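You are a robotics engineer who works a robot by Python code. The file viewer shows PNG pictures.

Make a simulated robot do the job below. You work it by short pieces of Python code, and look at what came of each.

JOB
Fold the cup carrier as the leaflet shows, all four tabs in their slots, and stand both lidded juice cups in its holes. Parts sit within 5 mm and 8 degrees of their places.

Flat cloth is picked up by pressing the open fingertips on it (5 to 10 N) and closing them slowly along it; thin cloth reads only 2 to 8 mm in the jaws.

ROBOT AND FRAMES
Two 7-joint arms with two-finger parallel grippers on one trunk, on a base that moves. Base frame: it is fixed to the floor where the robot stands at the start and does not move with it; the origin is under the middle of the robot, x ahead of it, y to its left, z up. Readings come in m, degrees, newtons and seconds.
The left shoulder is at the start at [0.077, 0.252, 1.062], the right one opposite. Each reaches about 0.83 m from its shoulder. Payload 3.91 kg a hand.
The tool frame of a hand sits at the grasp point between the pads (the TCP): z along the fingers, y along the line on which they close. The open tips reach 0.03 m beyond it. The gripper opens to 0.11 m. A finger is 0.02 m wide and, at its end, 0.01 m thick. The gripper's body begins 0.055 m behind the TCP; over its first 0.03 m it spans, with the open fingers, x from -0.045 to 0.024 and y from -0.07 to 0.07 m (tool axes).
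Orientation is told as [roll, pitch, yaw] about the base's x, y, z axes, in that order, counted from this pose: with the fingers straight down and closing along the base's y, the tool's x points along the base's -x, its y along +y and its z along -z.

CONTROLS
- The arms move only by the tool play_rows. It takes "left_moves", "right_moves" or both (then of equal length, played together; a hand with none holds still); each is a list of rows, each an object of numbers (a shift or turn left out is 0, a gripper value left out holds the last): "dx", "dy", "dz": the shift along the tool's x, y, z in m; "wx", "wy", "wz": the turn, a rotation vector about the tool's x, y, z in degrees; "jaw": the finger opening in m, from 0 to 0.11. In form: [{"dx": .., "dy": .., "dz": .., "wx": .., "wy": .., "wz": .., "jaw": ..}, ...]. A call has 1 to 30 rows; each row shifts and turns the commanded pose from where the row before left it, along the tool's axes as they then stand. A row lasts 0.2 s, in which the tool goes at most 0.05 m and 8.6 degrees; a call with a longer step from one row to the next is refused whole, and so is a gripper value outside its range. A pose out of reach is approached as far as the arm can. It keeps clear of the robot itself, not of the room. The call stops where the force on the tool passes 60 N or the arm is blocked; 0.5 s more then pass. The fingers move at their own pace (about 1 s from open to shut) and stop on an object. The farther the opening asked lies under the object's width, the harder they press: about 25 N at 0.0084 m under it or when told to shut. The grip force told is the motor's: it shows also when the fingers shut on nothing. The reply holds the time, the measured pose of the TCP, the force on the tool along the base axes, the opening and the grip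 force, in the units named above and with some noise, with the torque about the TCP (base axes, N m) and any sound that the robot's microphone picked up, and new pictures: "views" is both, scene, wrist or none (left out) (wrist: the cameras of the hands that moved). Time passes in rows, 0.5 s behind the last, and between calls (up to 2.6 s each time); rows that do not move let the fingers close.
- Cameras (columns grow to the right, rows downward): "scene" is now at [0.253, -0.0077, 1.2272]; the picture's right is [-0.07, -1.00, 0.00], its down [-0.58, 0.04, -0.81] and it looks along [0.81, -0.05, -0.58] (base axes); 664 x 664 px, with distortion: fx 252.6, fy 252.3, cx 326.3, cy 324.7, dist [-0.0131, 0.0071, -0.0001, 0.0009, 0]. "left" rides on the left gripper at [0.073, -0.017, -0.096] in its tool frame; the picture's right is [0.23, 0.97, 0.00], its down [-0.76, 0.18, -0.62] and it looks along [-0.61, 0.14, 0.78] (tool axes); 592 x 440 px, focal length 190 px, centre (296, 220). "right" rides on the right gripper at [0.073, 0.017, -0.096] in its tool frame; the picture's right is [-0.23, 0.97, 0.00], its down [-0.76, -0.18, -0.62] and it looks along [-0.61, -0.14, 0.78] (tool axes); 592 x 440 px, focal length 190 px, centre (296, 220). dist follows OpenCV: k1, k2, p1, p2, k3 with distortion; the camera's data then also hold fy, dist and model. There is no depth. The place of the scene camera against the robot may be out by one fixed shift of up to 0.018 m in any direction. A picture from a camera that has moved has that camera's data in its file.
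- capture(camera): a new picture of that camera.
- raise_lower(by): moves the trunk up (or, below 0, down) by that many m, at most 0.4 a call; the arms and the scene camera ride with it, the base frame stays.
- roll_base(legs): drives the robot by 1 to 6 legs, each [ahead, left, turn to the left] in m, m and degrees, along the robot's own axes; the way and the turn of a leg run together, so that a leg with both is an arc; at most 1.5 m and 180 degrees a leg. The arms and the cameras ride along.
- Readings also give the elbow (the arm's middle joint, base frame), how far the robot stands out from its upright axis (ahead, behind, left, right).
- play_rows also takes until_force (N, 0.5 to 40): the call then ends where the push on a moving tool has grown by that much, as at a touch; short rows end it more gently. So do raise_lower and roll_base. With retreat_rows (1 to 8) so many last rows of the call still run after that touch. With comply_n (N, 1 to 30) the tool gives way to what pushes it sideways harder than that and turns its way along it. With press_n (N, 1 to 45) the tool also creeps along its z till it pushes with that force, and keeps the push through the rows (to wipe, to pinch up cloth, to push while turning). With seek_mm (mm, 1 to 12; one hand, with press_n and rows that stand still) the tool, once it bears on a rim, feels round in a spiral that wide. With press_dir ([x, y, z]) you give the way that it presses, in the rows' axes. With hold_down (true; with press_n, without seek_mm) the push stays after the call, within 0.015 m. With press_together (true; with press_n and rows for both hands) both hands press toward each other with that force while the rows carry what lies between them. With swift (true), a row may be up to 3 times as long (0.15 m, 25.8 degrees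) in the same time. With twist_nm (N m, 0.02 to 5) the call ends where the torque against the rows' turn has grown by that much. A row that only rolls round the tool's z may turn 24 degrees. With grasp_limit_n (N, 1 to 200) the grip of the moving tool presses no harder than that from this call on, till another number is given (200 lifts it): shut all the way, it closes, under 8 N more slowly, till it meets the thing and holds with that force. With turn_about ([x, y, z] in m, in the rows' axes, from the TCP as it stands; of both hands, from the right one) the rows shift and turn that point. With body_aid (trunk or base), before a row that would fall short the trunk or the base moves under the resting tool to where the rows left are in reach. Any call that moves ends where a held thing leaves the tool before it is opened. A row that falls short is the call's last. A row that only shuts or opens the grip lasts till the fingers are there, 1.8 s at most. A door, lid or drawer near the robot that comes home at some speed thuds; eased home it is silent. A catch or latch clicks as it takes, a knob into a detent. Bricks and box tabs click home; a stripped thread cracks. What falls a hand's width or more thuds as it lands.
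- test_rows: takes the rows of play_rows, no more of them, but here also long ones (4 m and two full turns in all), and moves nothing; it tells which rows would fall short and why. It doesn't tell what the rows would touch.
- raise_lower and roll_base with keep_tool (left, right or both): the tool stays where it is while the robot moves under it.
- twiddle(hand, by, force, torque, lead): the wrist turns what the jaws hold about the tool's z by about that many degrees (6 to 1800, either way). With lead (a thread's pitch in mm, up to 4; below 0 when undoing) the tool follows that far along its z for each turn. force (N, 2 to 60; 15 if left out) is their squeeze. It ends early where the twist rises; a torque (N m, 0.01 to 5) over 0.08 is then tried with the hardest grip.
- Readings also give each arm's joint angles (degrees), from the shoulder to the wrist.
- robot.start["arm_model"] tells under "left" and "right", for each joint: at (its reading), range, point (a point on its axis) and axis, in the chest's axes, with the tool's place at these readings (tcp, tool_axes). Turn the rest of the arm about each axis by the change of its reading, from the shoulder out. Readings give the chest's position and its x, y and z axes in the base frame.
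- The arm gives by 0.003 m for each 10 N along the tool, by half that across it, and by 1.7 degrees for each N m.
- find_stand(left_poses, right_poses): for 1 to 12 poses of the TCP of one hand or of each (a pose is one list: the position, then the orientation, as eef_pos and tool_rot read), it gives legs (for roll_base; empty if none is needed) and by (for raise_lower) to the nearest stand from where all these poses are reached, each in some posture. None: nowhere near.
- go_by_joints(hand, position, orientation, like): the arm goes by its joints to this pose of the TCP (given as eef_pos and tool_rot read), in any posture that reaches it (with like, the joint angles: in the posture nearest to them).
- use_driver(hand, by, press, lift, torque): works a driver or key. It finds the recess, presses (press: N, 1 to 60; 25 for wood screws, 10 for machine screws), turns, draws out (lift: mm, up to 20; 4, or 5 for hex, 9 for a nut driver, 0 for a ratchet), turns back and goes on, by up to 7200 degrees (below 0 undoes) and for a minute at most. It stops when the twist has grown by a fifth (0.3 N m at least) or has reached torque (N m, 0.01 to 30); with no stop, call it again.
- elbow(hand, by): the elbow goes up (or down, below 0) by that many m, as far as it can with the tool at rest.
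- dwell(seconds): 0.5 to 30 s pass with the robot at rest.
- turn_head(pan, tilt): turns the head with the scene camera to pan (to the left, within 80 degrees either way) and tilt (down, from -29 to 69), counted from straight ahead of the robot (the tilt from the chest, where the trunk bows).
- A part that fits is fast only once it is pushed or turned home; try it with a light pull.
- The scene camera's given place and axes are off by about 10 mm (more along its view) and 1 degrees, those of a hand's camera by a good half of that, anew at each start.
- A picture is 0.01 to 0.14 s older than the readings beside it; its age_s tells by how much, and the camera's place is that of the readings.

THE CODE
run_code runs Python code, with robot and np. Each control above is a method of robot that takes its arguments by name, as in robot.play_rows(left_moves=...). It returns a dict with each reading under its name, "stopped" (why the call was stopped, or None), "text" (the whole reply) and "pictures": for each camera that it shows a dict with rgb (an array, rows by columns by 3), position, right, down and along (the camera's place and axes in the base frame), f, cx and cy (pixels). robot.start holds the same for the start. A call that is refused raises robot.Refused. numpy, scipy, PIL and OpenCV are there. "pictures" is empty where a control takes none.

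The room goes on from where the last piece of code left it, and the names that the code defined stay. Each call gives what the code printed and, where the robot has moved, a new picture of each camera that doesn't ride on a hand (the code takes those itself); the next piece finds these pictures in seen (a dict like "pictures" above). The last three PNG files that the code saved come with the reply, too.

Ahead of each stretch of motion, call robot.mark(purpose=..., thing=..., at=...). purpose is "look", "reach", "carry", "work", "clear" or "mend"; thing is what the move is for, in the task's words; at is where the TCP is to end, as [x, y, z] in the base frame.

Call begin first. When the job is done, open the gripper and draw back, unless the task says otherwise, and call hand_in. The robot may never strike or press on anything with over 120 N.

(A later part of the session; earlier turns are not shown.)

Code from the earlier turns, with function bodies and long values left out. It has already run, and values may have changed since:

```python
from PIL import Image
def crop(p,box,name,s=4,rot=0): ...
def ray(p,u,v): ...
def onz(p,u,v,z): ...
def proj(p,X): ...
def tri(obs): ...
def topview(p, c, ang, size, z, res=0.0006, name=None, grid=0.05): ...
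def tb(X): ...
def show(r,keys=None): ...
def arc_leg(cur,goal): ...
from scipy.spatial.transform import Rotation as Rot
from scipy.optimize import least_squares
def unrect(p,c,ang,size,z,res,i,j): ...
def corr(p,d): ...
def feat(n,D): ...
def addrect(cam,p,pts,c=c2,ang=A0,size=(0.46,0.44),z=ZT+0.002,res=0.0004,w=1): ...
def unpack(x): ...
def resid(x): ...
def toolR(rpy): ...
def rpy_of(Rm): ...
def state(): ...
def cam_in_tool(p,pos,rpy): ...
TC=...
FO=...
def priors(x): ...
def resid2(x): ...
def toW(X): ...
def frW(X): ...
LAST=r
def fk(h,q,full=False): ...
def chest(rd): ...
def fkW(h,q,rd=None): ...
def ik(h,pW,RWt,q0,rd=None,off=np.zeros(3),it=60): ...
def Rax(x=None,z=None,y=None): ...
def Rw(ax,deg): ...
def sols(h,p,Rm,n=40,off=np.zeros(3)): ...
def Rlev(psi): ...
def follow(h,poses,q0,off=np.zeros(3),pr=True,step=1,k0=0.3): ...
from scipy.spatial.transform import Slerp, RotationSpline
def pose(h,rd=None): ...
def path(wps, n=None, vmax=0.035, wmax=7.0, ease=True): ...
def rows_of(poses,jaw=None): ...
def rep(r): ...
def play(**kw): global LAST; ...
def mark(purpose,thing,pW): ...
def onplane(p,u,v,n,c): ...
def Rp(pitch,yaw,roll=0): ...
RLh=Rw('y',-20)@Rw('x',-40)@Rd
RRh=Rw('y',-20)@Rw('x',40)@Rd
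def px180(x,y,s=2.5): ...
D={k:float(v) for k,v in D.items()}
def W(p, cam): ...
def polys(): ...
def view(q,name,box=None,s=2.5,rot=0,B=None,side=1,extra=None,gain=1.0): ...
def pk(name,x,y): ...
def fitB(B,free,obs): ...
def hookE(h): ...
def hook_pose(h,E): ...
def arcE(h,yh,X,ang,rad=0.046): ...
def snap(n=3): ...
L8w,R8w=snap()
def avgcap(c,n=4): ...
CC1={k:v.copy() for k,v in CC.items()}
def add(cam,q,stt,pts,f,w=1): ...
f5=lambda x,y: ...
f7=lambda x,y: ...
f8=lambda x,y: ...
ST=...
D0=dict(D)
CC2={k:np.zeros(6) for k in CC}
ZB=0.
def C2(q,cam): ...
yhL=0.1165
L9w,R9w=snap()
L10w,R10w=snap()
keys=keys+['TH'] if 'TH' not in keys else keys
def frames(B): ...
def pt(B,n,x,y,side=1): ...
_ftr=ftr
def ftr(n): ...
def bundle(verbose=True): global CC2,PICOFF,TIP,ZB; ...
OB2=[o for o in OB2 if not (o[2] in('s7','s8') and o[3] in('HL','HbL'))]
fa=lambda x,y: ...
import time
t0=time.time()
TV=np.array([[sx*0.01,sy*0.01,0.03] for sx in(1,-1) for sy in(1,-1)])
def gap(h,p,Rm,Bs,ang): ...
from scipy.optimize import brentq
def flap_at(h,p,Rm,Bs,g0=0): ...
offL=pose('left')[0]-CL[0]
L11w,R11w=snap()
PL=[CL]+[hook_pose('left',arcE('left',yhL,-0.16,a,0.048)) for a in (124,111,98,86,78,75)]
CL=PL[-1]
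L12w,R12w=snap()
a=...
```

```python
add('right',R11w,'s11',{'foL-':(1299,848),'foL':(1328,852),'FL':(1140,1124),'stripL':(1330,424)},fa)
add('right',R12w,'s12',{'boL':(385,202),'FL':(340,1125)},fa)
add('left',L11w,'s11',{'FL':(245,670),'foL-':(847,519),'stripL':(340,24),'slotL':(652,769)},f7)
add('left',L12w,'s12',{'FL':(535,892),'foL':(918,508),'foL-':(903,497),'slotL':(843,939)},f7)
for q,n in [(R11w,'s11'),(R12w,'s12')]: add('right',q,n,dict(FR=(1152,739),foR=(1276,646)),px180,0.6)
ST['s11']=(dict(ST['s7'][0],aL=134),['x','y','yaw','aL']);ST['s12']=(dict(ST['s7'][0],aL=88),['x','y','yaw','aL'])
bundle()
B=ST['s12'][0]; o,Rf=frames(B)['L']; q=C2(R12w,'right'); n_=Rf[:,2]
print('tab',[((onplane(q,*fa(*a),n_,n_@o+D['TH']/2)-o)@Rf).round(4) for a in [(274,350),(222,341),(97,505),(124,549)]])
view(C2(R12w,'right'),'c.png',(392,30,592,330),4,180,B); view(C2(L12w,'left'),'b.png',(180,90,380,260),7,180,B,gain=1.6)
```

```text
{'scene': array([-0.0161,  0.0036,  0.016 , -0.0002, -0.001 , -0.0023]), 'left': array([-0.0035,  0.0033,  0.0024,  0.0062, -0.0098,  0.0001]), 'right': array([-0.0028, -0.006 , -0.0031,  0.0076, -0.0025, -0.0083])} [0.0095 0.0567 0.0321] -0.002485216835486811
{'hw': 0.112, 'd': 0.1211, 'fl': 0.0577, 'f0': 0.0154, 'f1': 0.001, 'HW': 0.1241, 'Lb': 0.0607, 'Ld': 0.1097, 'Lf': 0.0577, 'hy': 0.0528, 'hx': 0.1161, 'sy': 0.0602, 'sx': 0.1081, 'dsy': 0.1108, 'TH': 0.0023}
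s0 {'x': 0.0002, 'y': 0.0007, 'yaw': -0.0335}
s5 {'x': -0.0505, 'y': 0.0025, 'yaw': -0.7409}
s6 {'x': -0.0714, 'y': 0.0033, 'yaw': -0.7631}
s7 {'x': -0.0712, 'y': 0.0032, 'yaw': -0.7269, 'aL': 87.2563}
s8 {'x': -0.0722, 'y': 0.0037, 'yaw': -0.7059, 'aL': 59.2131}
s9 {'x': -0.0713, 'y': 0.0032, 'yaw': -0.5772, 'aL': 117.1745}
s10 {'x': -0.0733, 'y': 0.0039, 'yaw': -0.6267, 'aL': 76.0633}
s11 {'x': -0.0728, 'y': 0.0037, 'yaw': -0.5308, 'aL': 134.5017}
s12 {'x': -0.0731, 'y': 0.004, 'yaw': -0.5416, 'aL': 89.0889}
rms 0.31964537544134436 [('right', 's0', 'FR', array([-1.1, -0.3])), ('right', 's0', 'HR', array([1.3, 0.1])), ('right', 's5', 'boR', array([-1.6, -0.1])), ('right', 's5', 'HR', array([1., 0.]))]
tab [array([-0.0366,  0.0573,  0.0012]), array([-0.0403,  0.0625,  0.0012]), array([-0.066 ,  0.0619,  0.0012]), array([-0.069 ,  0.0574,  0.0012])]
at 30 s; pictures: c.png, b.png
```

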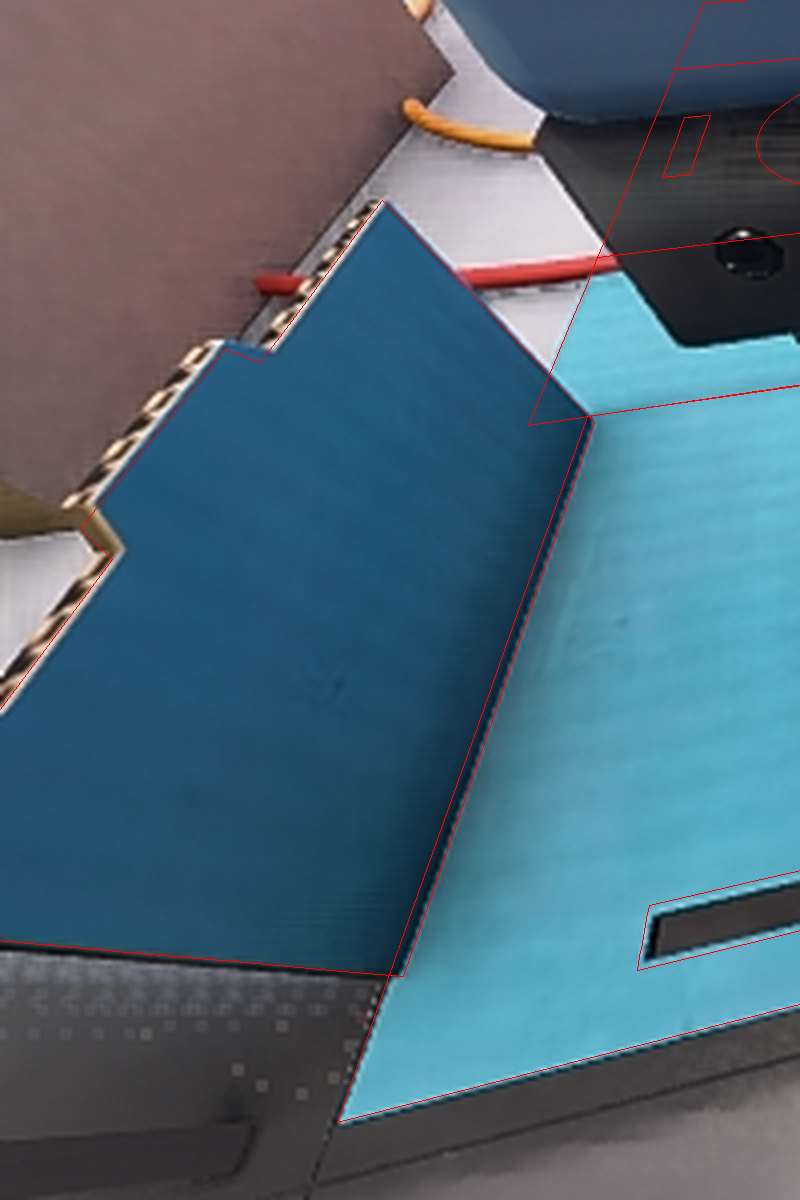

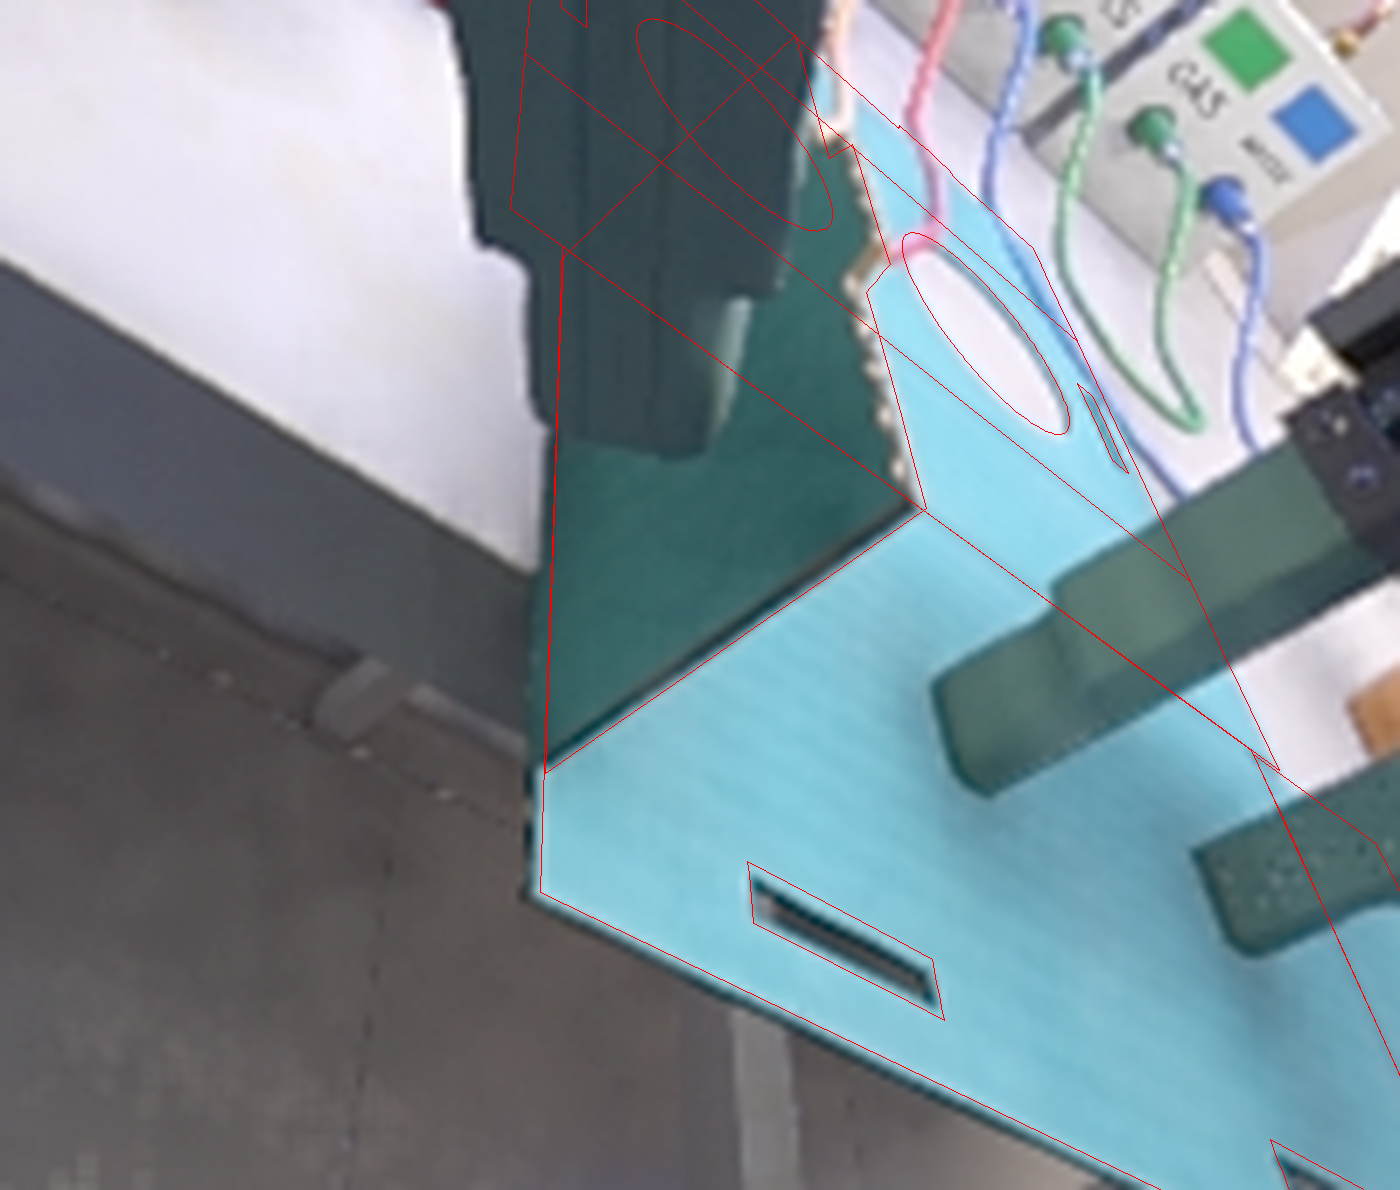

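```python
RLp=Rp(35,-10)
def tipL(X,y,z,Rm=None):
    Rm=RLp if Rm is None else Rm
    return (np.array([X,y,z])-Rm@np.array([0.009,0,0.031]),Rm)
Rmid=Slerp([0,1],Rot.from_matrix([RLh,RLp]))([0.25,0.6,0.9]).as_matrix()
wl=[pose('left'),tipL(-0.162,0.140,0.072,Rmid[0]),tipL(-0.15,0.085,0.088,Rmid[1]),tipL(-0.136,0.046,0.05,Rmid[2]),tipL(-0.132,0.042,0.004)]
PL=path(wl,vmax=0.03); n=len(PL)-1
pR,RR_=pose('right')
Rm2=Slerp([0,1],Rot.from_matrix([RR_,RRh]))([0.1,0.55]).as_matrix()
wr=[(pR,RR_),(pR+[-0.006,-0.018,0.02],Rm2[0]),(np.array([-0.175,-0.13,0.058]),Rm2[1]),hook_pose('right',(-0.18,-0.183,0.012))]
PR=path(wr,n=n); print(n,PR[-1][0])
Q=follow('left',PL,LAST['left_joint angles'],step=3); follow('right',PR,LAST['right_joint angles'],step=3)
for a,b in zip(PL,PR): print((a[0]+a[1]@[0,0,0.03]).round(3),(b[0]+b[1]@[0,0,0.03]).round(3))
jl=[0.001]*(n//3)+[0.05]*(n-n//3)
print(robot.test_rows(left_moves=rows_of(PL,jl),right_moves=rows_of(PR,0.001))['text'])
```

```text
10 [-0.1855 -0.2082  0.0271]
0 [  91.   67.  -98.  131. -111.   31. -124.] 0.0 [-0.36  0.53  0.29]
3 [  94.   64.  -90.  139. -124.   51. -108.] 0.0 [-0.35  0.53  0.29]
6 [  97.   39.  -92.  137. -138.   79.  -90.] 0.0 [-0.24  0.43  0.27]
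9 [  97.   27. -104.  129. -148.   85.  -83.] 0.0001 [-0.21  0.37  0.26]
0 [  99.   15.  -97.  101. -104.   82.  -91.] 0.0 [-0.16 -0.32  0.27]
3 [ 101.   30.  -97.  118. -110.   74.  -89.] 0.0 [-0.19 -0.4   0.28]
6 [  94.   54.  -96.  134. -121.   58.  -98.] 0.0001 [-0.27 -0.52  0.27]
9 [  82.   72.  -95.  134. -121.   34. -117.] 0.0001 [-0.36 -0.57  0.28]
[-0.159  0.136  0.04 ] [-0.132 -0.013  0.002]
[-0.158  0.138  0.056] [-0.135 -0.023  0.017]
[-0.155  0.14   0.072] [-0.139 -0.037  0.023]
[-0.152  0.136  0.082] [-0.148 -0.056  0.026]
[-0.148  0.112  0.09 ] [-0.158 -0.08   0.028]
[-0.143  0.085  0.093] [-0.167 -0.105  0.03 ]
[-0.137  0.064  0.084] [-0.171 -0.127  0.031]
[-0.131  0.048  0.064] [-0.174 -0.147  0.027]
[-0.128  0.043  0.046] [-0.177 -0.164  0.02 ]
[-0.126  0.041  0.027] [-0.178 -0.178  0.012]
[-0.125  0.041  0.01 ] [-0.178 -0.189  0.005]
every row is in reach
at 30 s; pictures: scene
```

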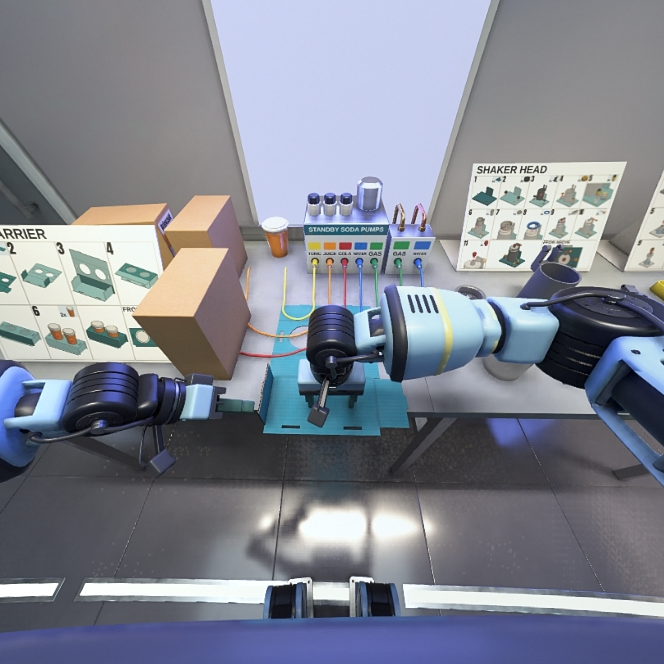

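```python
wl=[pose('left'),tipL(-0.162,0.140,0.072,Rmid[0]),tipL(-0.15,0.08,0.088,Rmid[1]),tipL(-0.136,0.035,0.05,Rmid[2]),tipL(-0.131,0.03,0.004)]
PL=path(wl,n=11); PR=path(wr,n=11); n=11
jl=[0.001]*4+[0.05]*7; jr=[0.07]*2+[0.001]*9
mark('reach','right end flap',PR[-1][0])
r=play(left_moves=rows_of(PL,jl),right_moves=rows_of(PR,jr)); CL=PL[-1]; CR=PR[-1]; print(CL[0],CR[0])
def pdir(h,v): return [float(x) for x in pose(h)[1].T@np.array(v,float)]
mark('work','cup carrier',CL[0]-[0,0,0.004])
r=play(left_moves=[{},{},{}],press_n=14,press_dir=pdir('left',[0,0,-1]),hold_down=True)
L13w,R13w=snap(); B=ST['s12'][0]
view(C2(L13w,'left'),'b.png',None,2.5,180,B); view(C2(R13w,'right'),'c.png',(192,60,492,260),5,180,B)
```

```text
t=32.3 stopped=None
 left: p=[-0.1396  0.0314  0.0358] rpy=[  0.  -35.   -9.8] F=[-0.7  0.1  0.2] T=[-0.01 -0.01  0.03] jaw=0.0506 g=0.2 q=[  95   24 -105  125 -150   86  -82]
 right: p=[-0.1878 -0.2096  0.0238] rpy=[ 40.  -20.3  -0.7] F=[ 0.3 -0.4  0.1] T=[ 0.02 -0.01  0.  ] jaw=0.0 g=19.9 q=[  83   75  -98  133 -120   26 -122] ["left joints allow a turn about the tool's z of: [140.0, -280.0]", "right joints allow a turn about the tool's z of: [310.0, -90.0]"]
[-0.1413  0.0318  0.0346] [-0.1855 -0.2082  0.0271]
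t=33.1 stopped=None
 left: p=[-0.1387  0.0318  0.0305] rpy=[ -0.  -35.5  -9.8] F=[-1.5  2.1 17.5] T=[ 0.08 -0.1   0.03] jaw=0.0506 g=0.1 q=[  95   24 -105  125 -151   86  -82]
 right: p=[-0.1879 -0.2097  0.0228] rpy=[ 40.  -20.   -0.5] F=[-0.5  0.2  0.3] T=[0.04 0.02 0.02] jaw=0.0 g=19.7 q=[  82   74  -98  132 -120   26 -122] ["left joints allow a turn about the tool's z of: [140.0, -280.0]"]
at 33 s; pictures: scene, b.png, c.png
```

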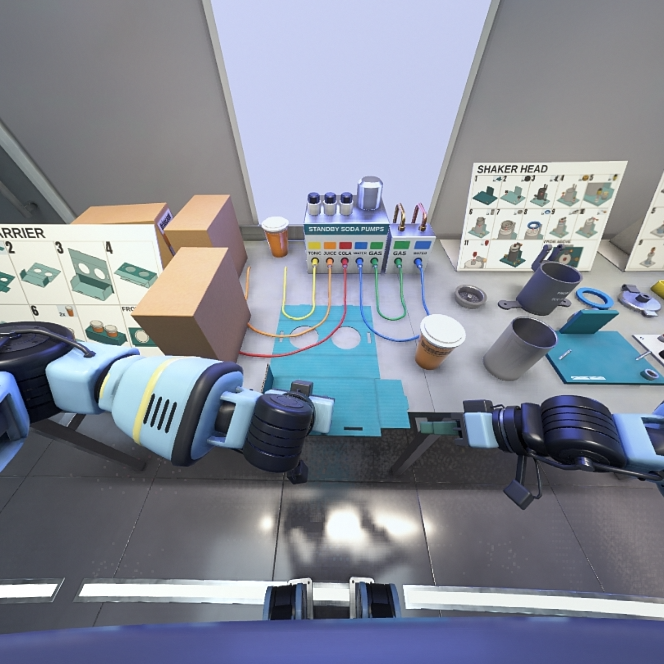

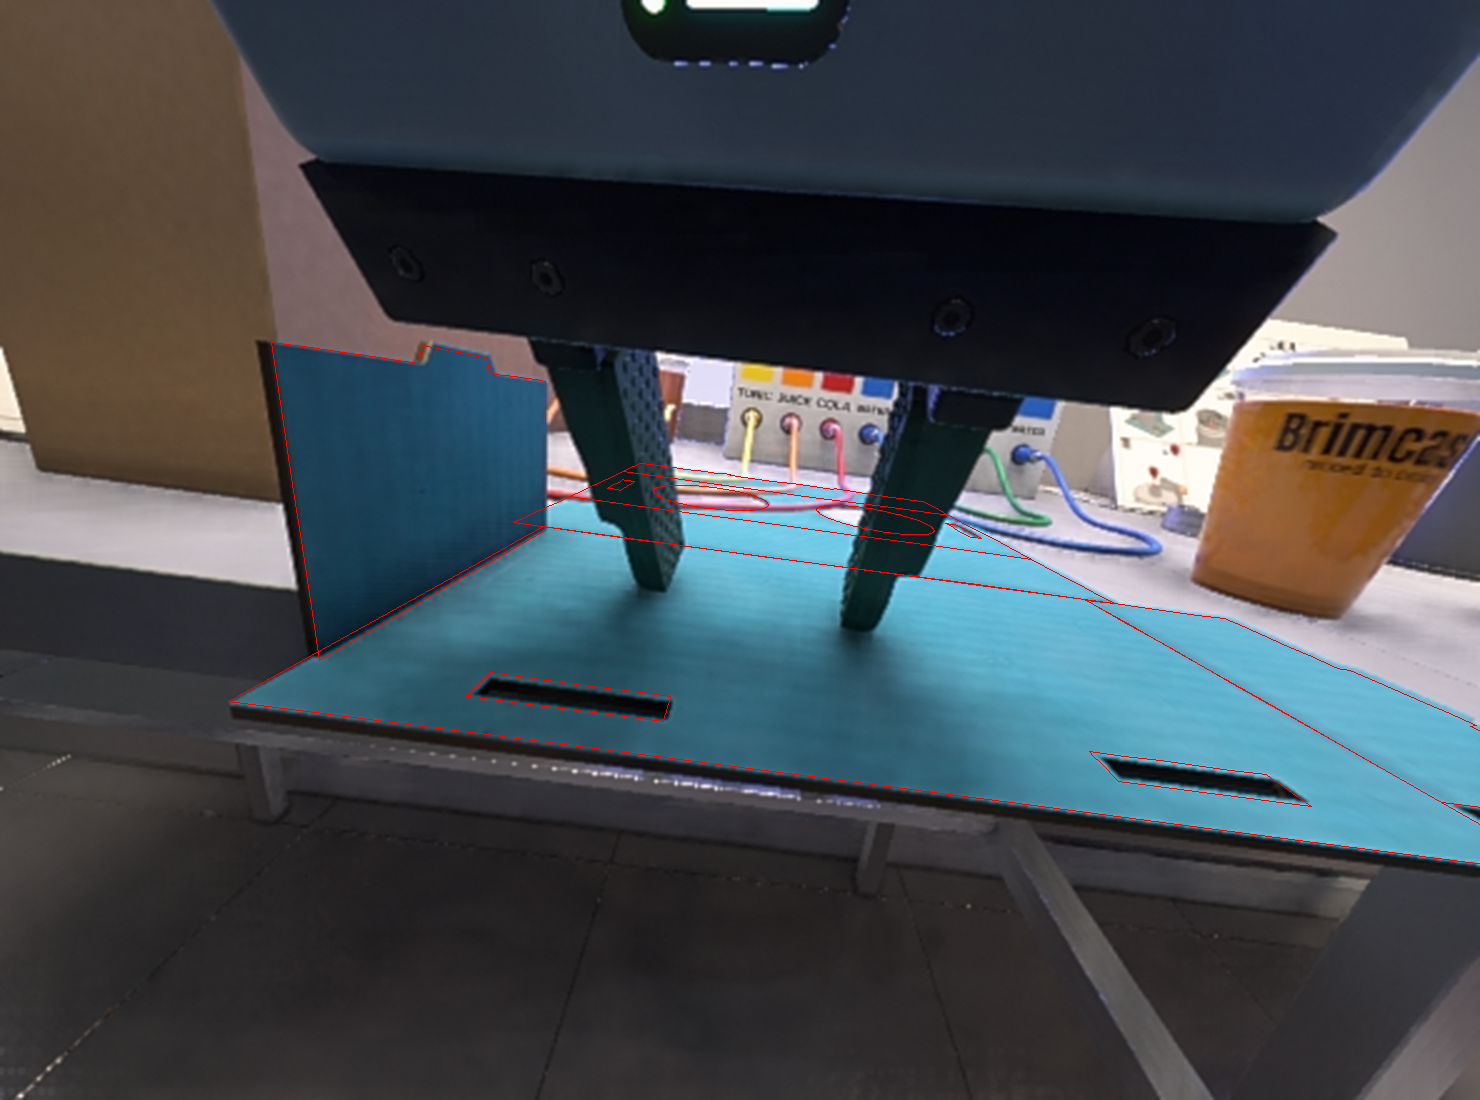

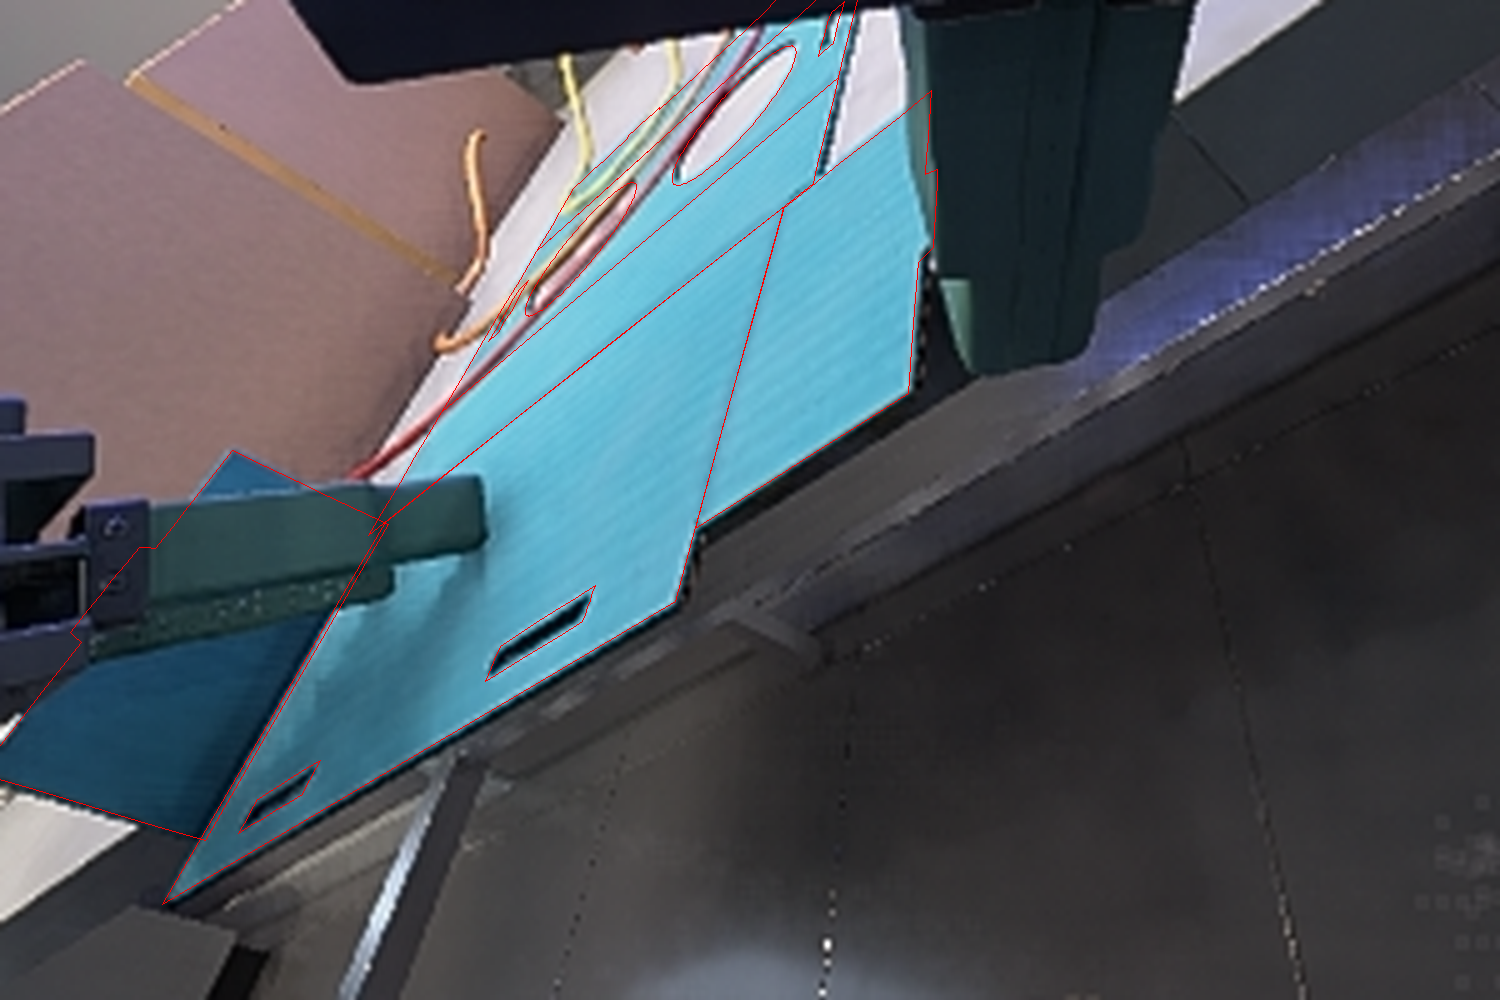

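```python
g11=gap('left',np.array([-0.1667,0.1118,0.052]),RLh,ST['s11'][0],134.5); print(g11)
B=dict(ST['s12'][0]); yhR=B['y']-D['hw']+0.0008
for a in (124,126,128,130,132): print(a,flap_at('right',hook_pose('right',arcE('right',yhR,-0.162,a,0.048))[0],RRh,B,g11))
aT=brentq(lambda a:flap_at('right',hook_pose('right',arcE('right',yhR,-0.162,a,0.048))[0],RRh,B,g11)-132,110,140); print(aT)
Es=[(-0.177,-0.177,-0.001),(-0.168,-0.160,-0.017),(-0.167,-0.155,-0.012)]+[arcE('right',yhR,X,a,0.048) for X,a in [(-0.167,0),(-0.166,15),(-0.164,30),(-0.162,46),(-0.162,62),(-0.162,78),(-0.162,94),(-0.162,108),(-0.162,119),(-0.162,aT-2),(-0.162,aT)]]
PR=[pose('right')]+[hook_pose('right',E) for E in Es]
print(robot.test_rows(right_moves=rows_of(PR))['text'])
mark('work','right end flap',PR[-1][0])
r=play(right_moves=rows_of(PR)+[{},{}]); CR=PR[-1]; print(CR[0])
L14w,R14w=snap(); B['aR']=132
view(C2(L14w,'left'),'b.png',(0,80,240,300),6,180,gain=1.4); view(C2(R14w,'right'),'c.png',(212,70,432,260),7,180,gain=1.5)
```

```text
0.00033766246065052735
124 128.15615604205428
126 130.1515610835236
128 132.14410888390339
130 134.13382077901528
132 136.12072129681724
127.85525631897603
every row is in reach
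t=36.4 stopped=None
 left: p=[-0.1384  0.032   0.03  ] rpy=[  0.  -35.6  -9.6] F=[ 0.   2.8 14.6] T=[ 0.04 -0.11  0.11] jaw=0.0506 g=0.0 q=[  95   24 -105  125 -151   86  -82]
 right: p=[-0.1676 -0.1033  0.0551] rpy=[ 39.8 -20.3  -0.1] F=[-0.6 -3.7 -0.5] T=[-0.09  0.    0.02] jaw=0.0 g=19.8 q=[  85   55  -92  133 -133   41  -98] ["right joints allow a turn about the tool's z of: [330.0, -120.0]"]
[-0.1675 -0.103   0.0544]
at 36 s; pictures: scene, b.png, c.png
```

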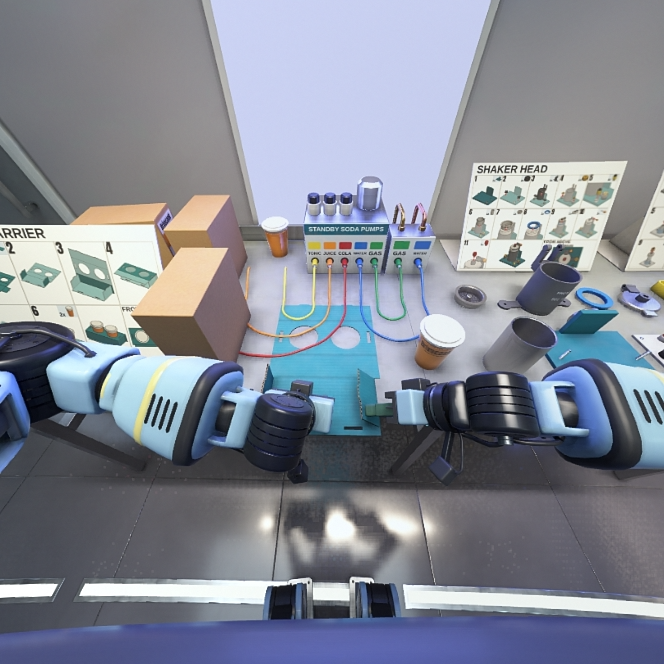

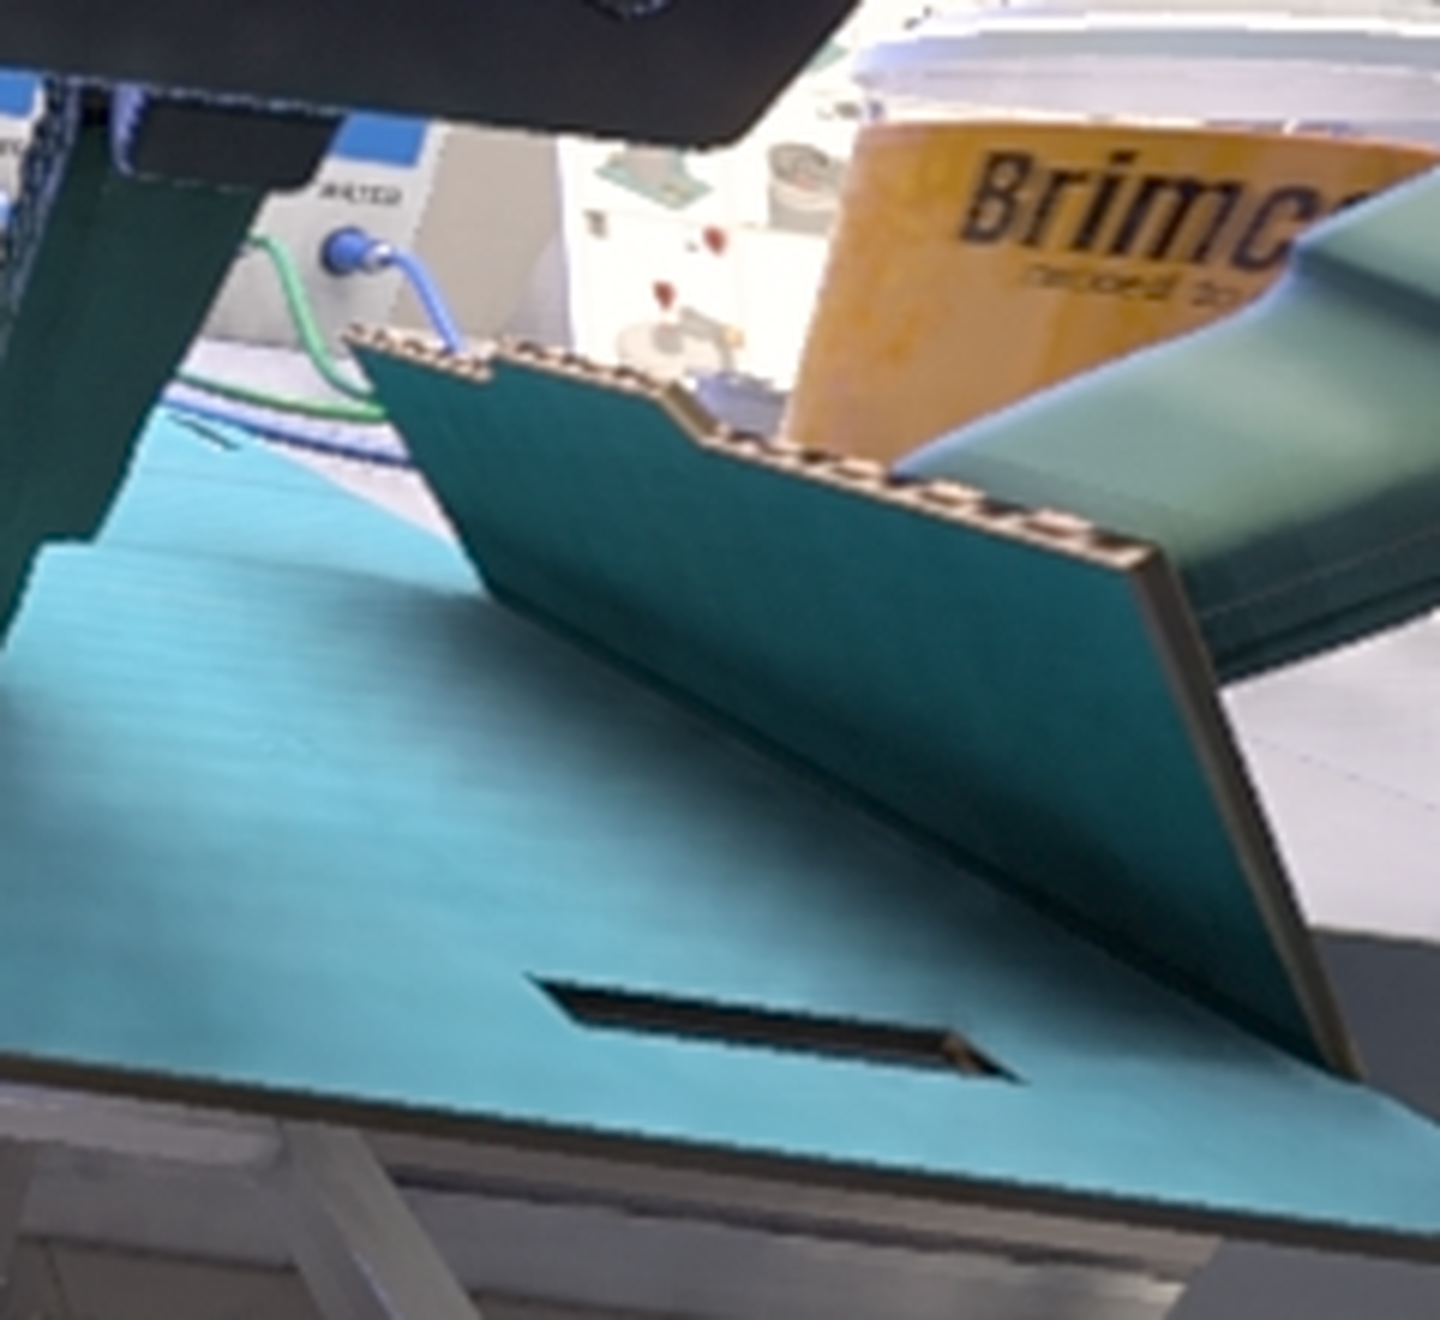

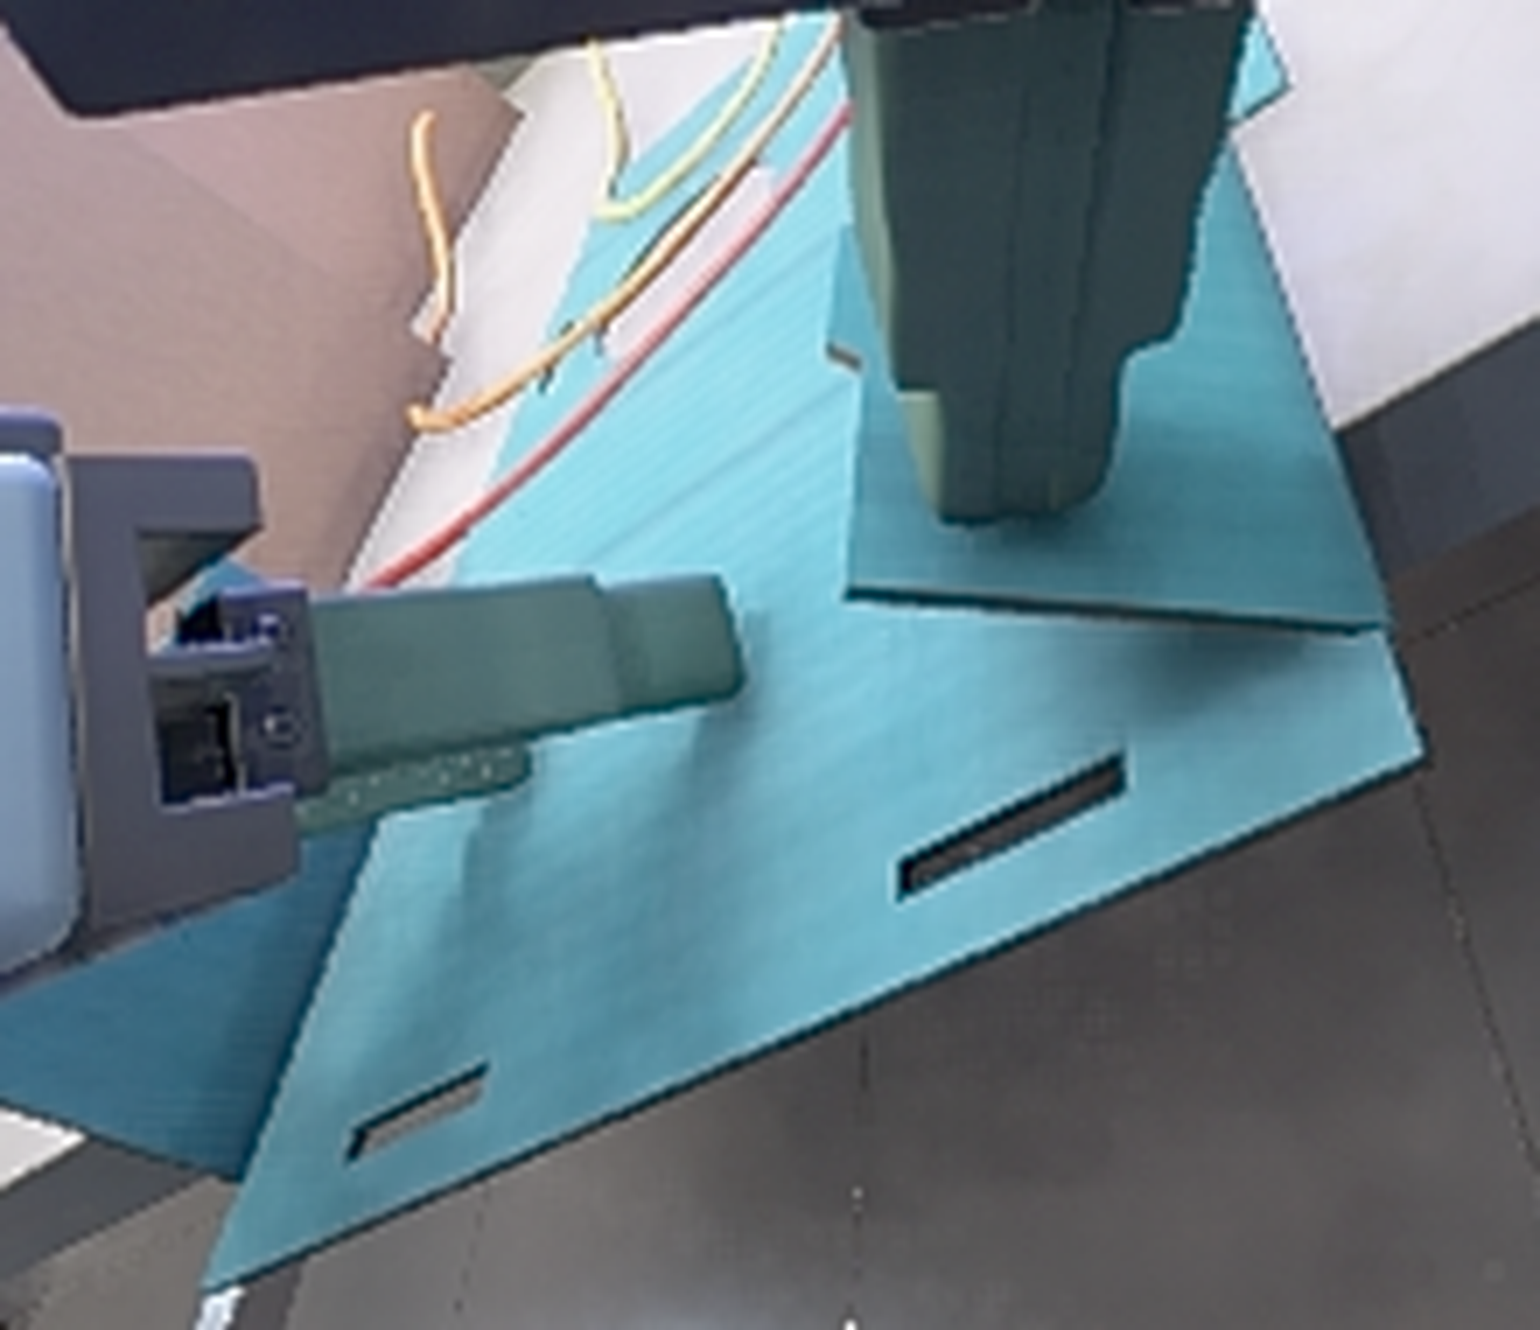

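```python
fb=lambda x,y:np.array([240-x/6-.5,300-y/6-.5]); fc=lambda x,y:np.array([432-x/7-.5,260-y/7-.5])
add('left',L14w,'s14',{'foR':(1126,571),'foR-':(1157,546),'boR':(343,338),'slotR':(772,1027),'HR':(1364,1081)},fb)
add('left',L14w,'s14',{'FL':(230,703),'foL':(273,343),'foL-':(258,341),'boL':(546,381),'slotL':(573,696)},px180,0.7)
add('right',R14w,'s14',{'foR-':(847,587),'FR':(1421,752),'FL':(201,1286),'stripR':(1288,85),'slotR':(1013,826),'slotL':(417,1113)},fc)
ST['s14']=(dict(ST['s12'][0],aR=132),['x','y','yaw','aL','aR'])
bundle()
view(C2(L14w,'left'),'b.png',(300,120,520,330),6,180,gain=1.4)
```

```text
{'scene': array([-0.0164,  0.0047,  0.0166, -0.0008, -0.001 , -0.0018]), 'left': array([-0.0037,  0.0022,  0.0043,  0.0063, -0.0099,  0.0007]), 'right': array([-0.0016, -0.0064, -0.0021,  0.0076, -0.0024, -0.0079])} [0.0095 0.0565 0.0322] -0.002822272672732692
{'hw': 0.1119, 'd': 0.121, 'fl': 0.0576, 'f0': 0.0154, 'f1': 0.0011, 'HW': 0.1241, 'Lb': 0.0607, 'Ld': 0.1097, 'Lf': 0.0577, 'hy': 0.0528, 'hx': 0.1159, 'sy': 0.0603, 'sx': 0.1081, 'dsy': 0.1108, 'TH': 0.0023}
s0 {'x': 0.0002, 'y': 0.0006, 'yaw': -0.1029}
s5 {'x': -0.0504, 'y': 0.0024, 'yaw': -0.8092}
s6 {'x': -0.0713, 'y': 0.0032, 'yaw': -0.8316}
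s7 {'x': -0.071, 'y': 0.003, 'yaw': -0.7994, 'aL': 87.3999}
s8 {'x': -0.072, 'y': 0.0036, 'yaw': -0.7734, 'aL': 59.3481}
s9 {'x': -0.0712, 'y': 0.003, 'yaw': -0.6656, 'aL': 117.2381}
s10 {'x': -0.0731, 'y': 0.0038, 'yaw': -0.6948, 'aL': 76.1868}
s11 {'x': -0.0726, 'y': 0.0035, 'yaw': -0.6093, 'aL': 134.5732}
s12 {'x': -0.0729, 'y': 0.0038, 'yaw': -0.6091, 'aL': 89.2154}
s14 {'x': -0.0734, 'y': 0.0031, 'yaw': -0.4469, 'aL': 89.0188, 'aR': 132.8778}
rms 0.3271827753914301 [('right', 's0', 'FR', array([-1.1, -0.4])), ('right', 's0', 'HR', array([1.3, 0.1])), ('right', 's5', 'boR', array([-1.7, -0. ])), ('right', 's5', 'HR', array([1., 0.]))]
at 36 s; pictures: b.png
```

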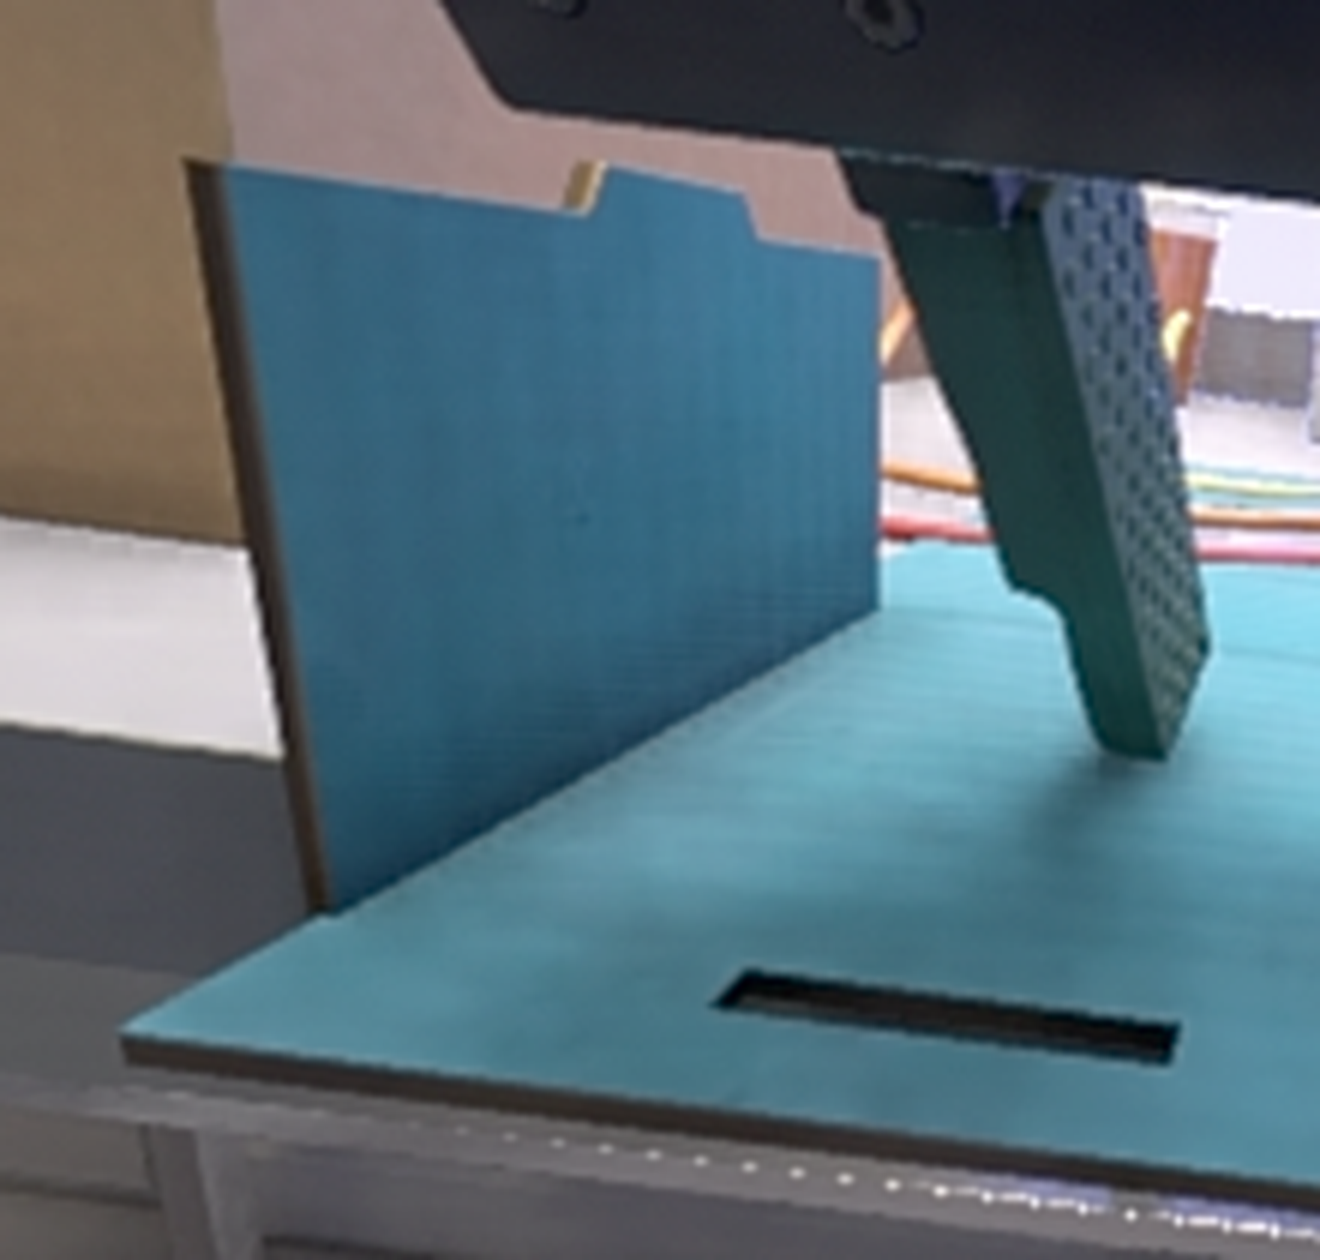

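```python
PR=[CR]+[hook_pose('right',arcE('right',yhR,-0.162,aT+a,0.048)) for a in (1.5,2.8,2.8,2.8)]+[hook_pose('right',arcE('right',yhR,-0.162,a,0.048)) for a in (123,111,98,86,77,72)]
mark('work','right end flap',PR[-1][0])
r=play(right_moves=rows_of(PR)); CR=PR[-1]; print(CR[0])
L15w,R15w=snap()
view(C2(L15w,'left'),'b.png',(0,80,240,300),6,180,gain=1.4); view(C2(R15w,'right'),'c.png',(212,70,432,260),7,180,gain=1.5)
```

```text
t=38.9 stopped=None
 left: p=[-0.1385  0.032   0.03  ] rpy=[  0.  -35.6  -9.6] F=[-0.6  1.  14.7] T=[ 0.04 -0.16  0.08] jaw=0.0506 g=0.0 q=[  95   24 -105  125 -151   86  -82]
 right: p=[-0.1678 -0.1483  0.0616] rpy=[ 39.9 -20.1   0. ] F=[ 0.2  0.5 -0.2] T=[ 0.02 -0.03  0.02] jaw=0.0 g=19.7 q=[  87   64  -94  134 -124   36 -108] ["right joints allow a turn about the tool's z of: [340.0, -110.0]"]
[-0.1675 -0.1472  0.0621]
at 39 s; pictures: scene, b.png, c.png
```

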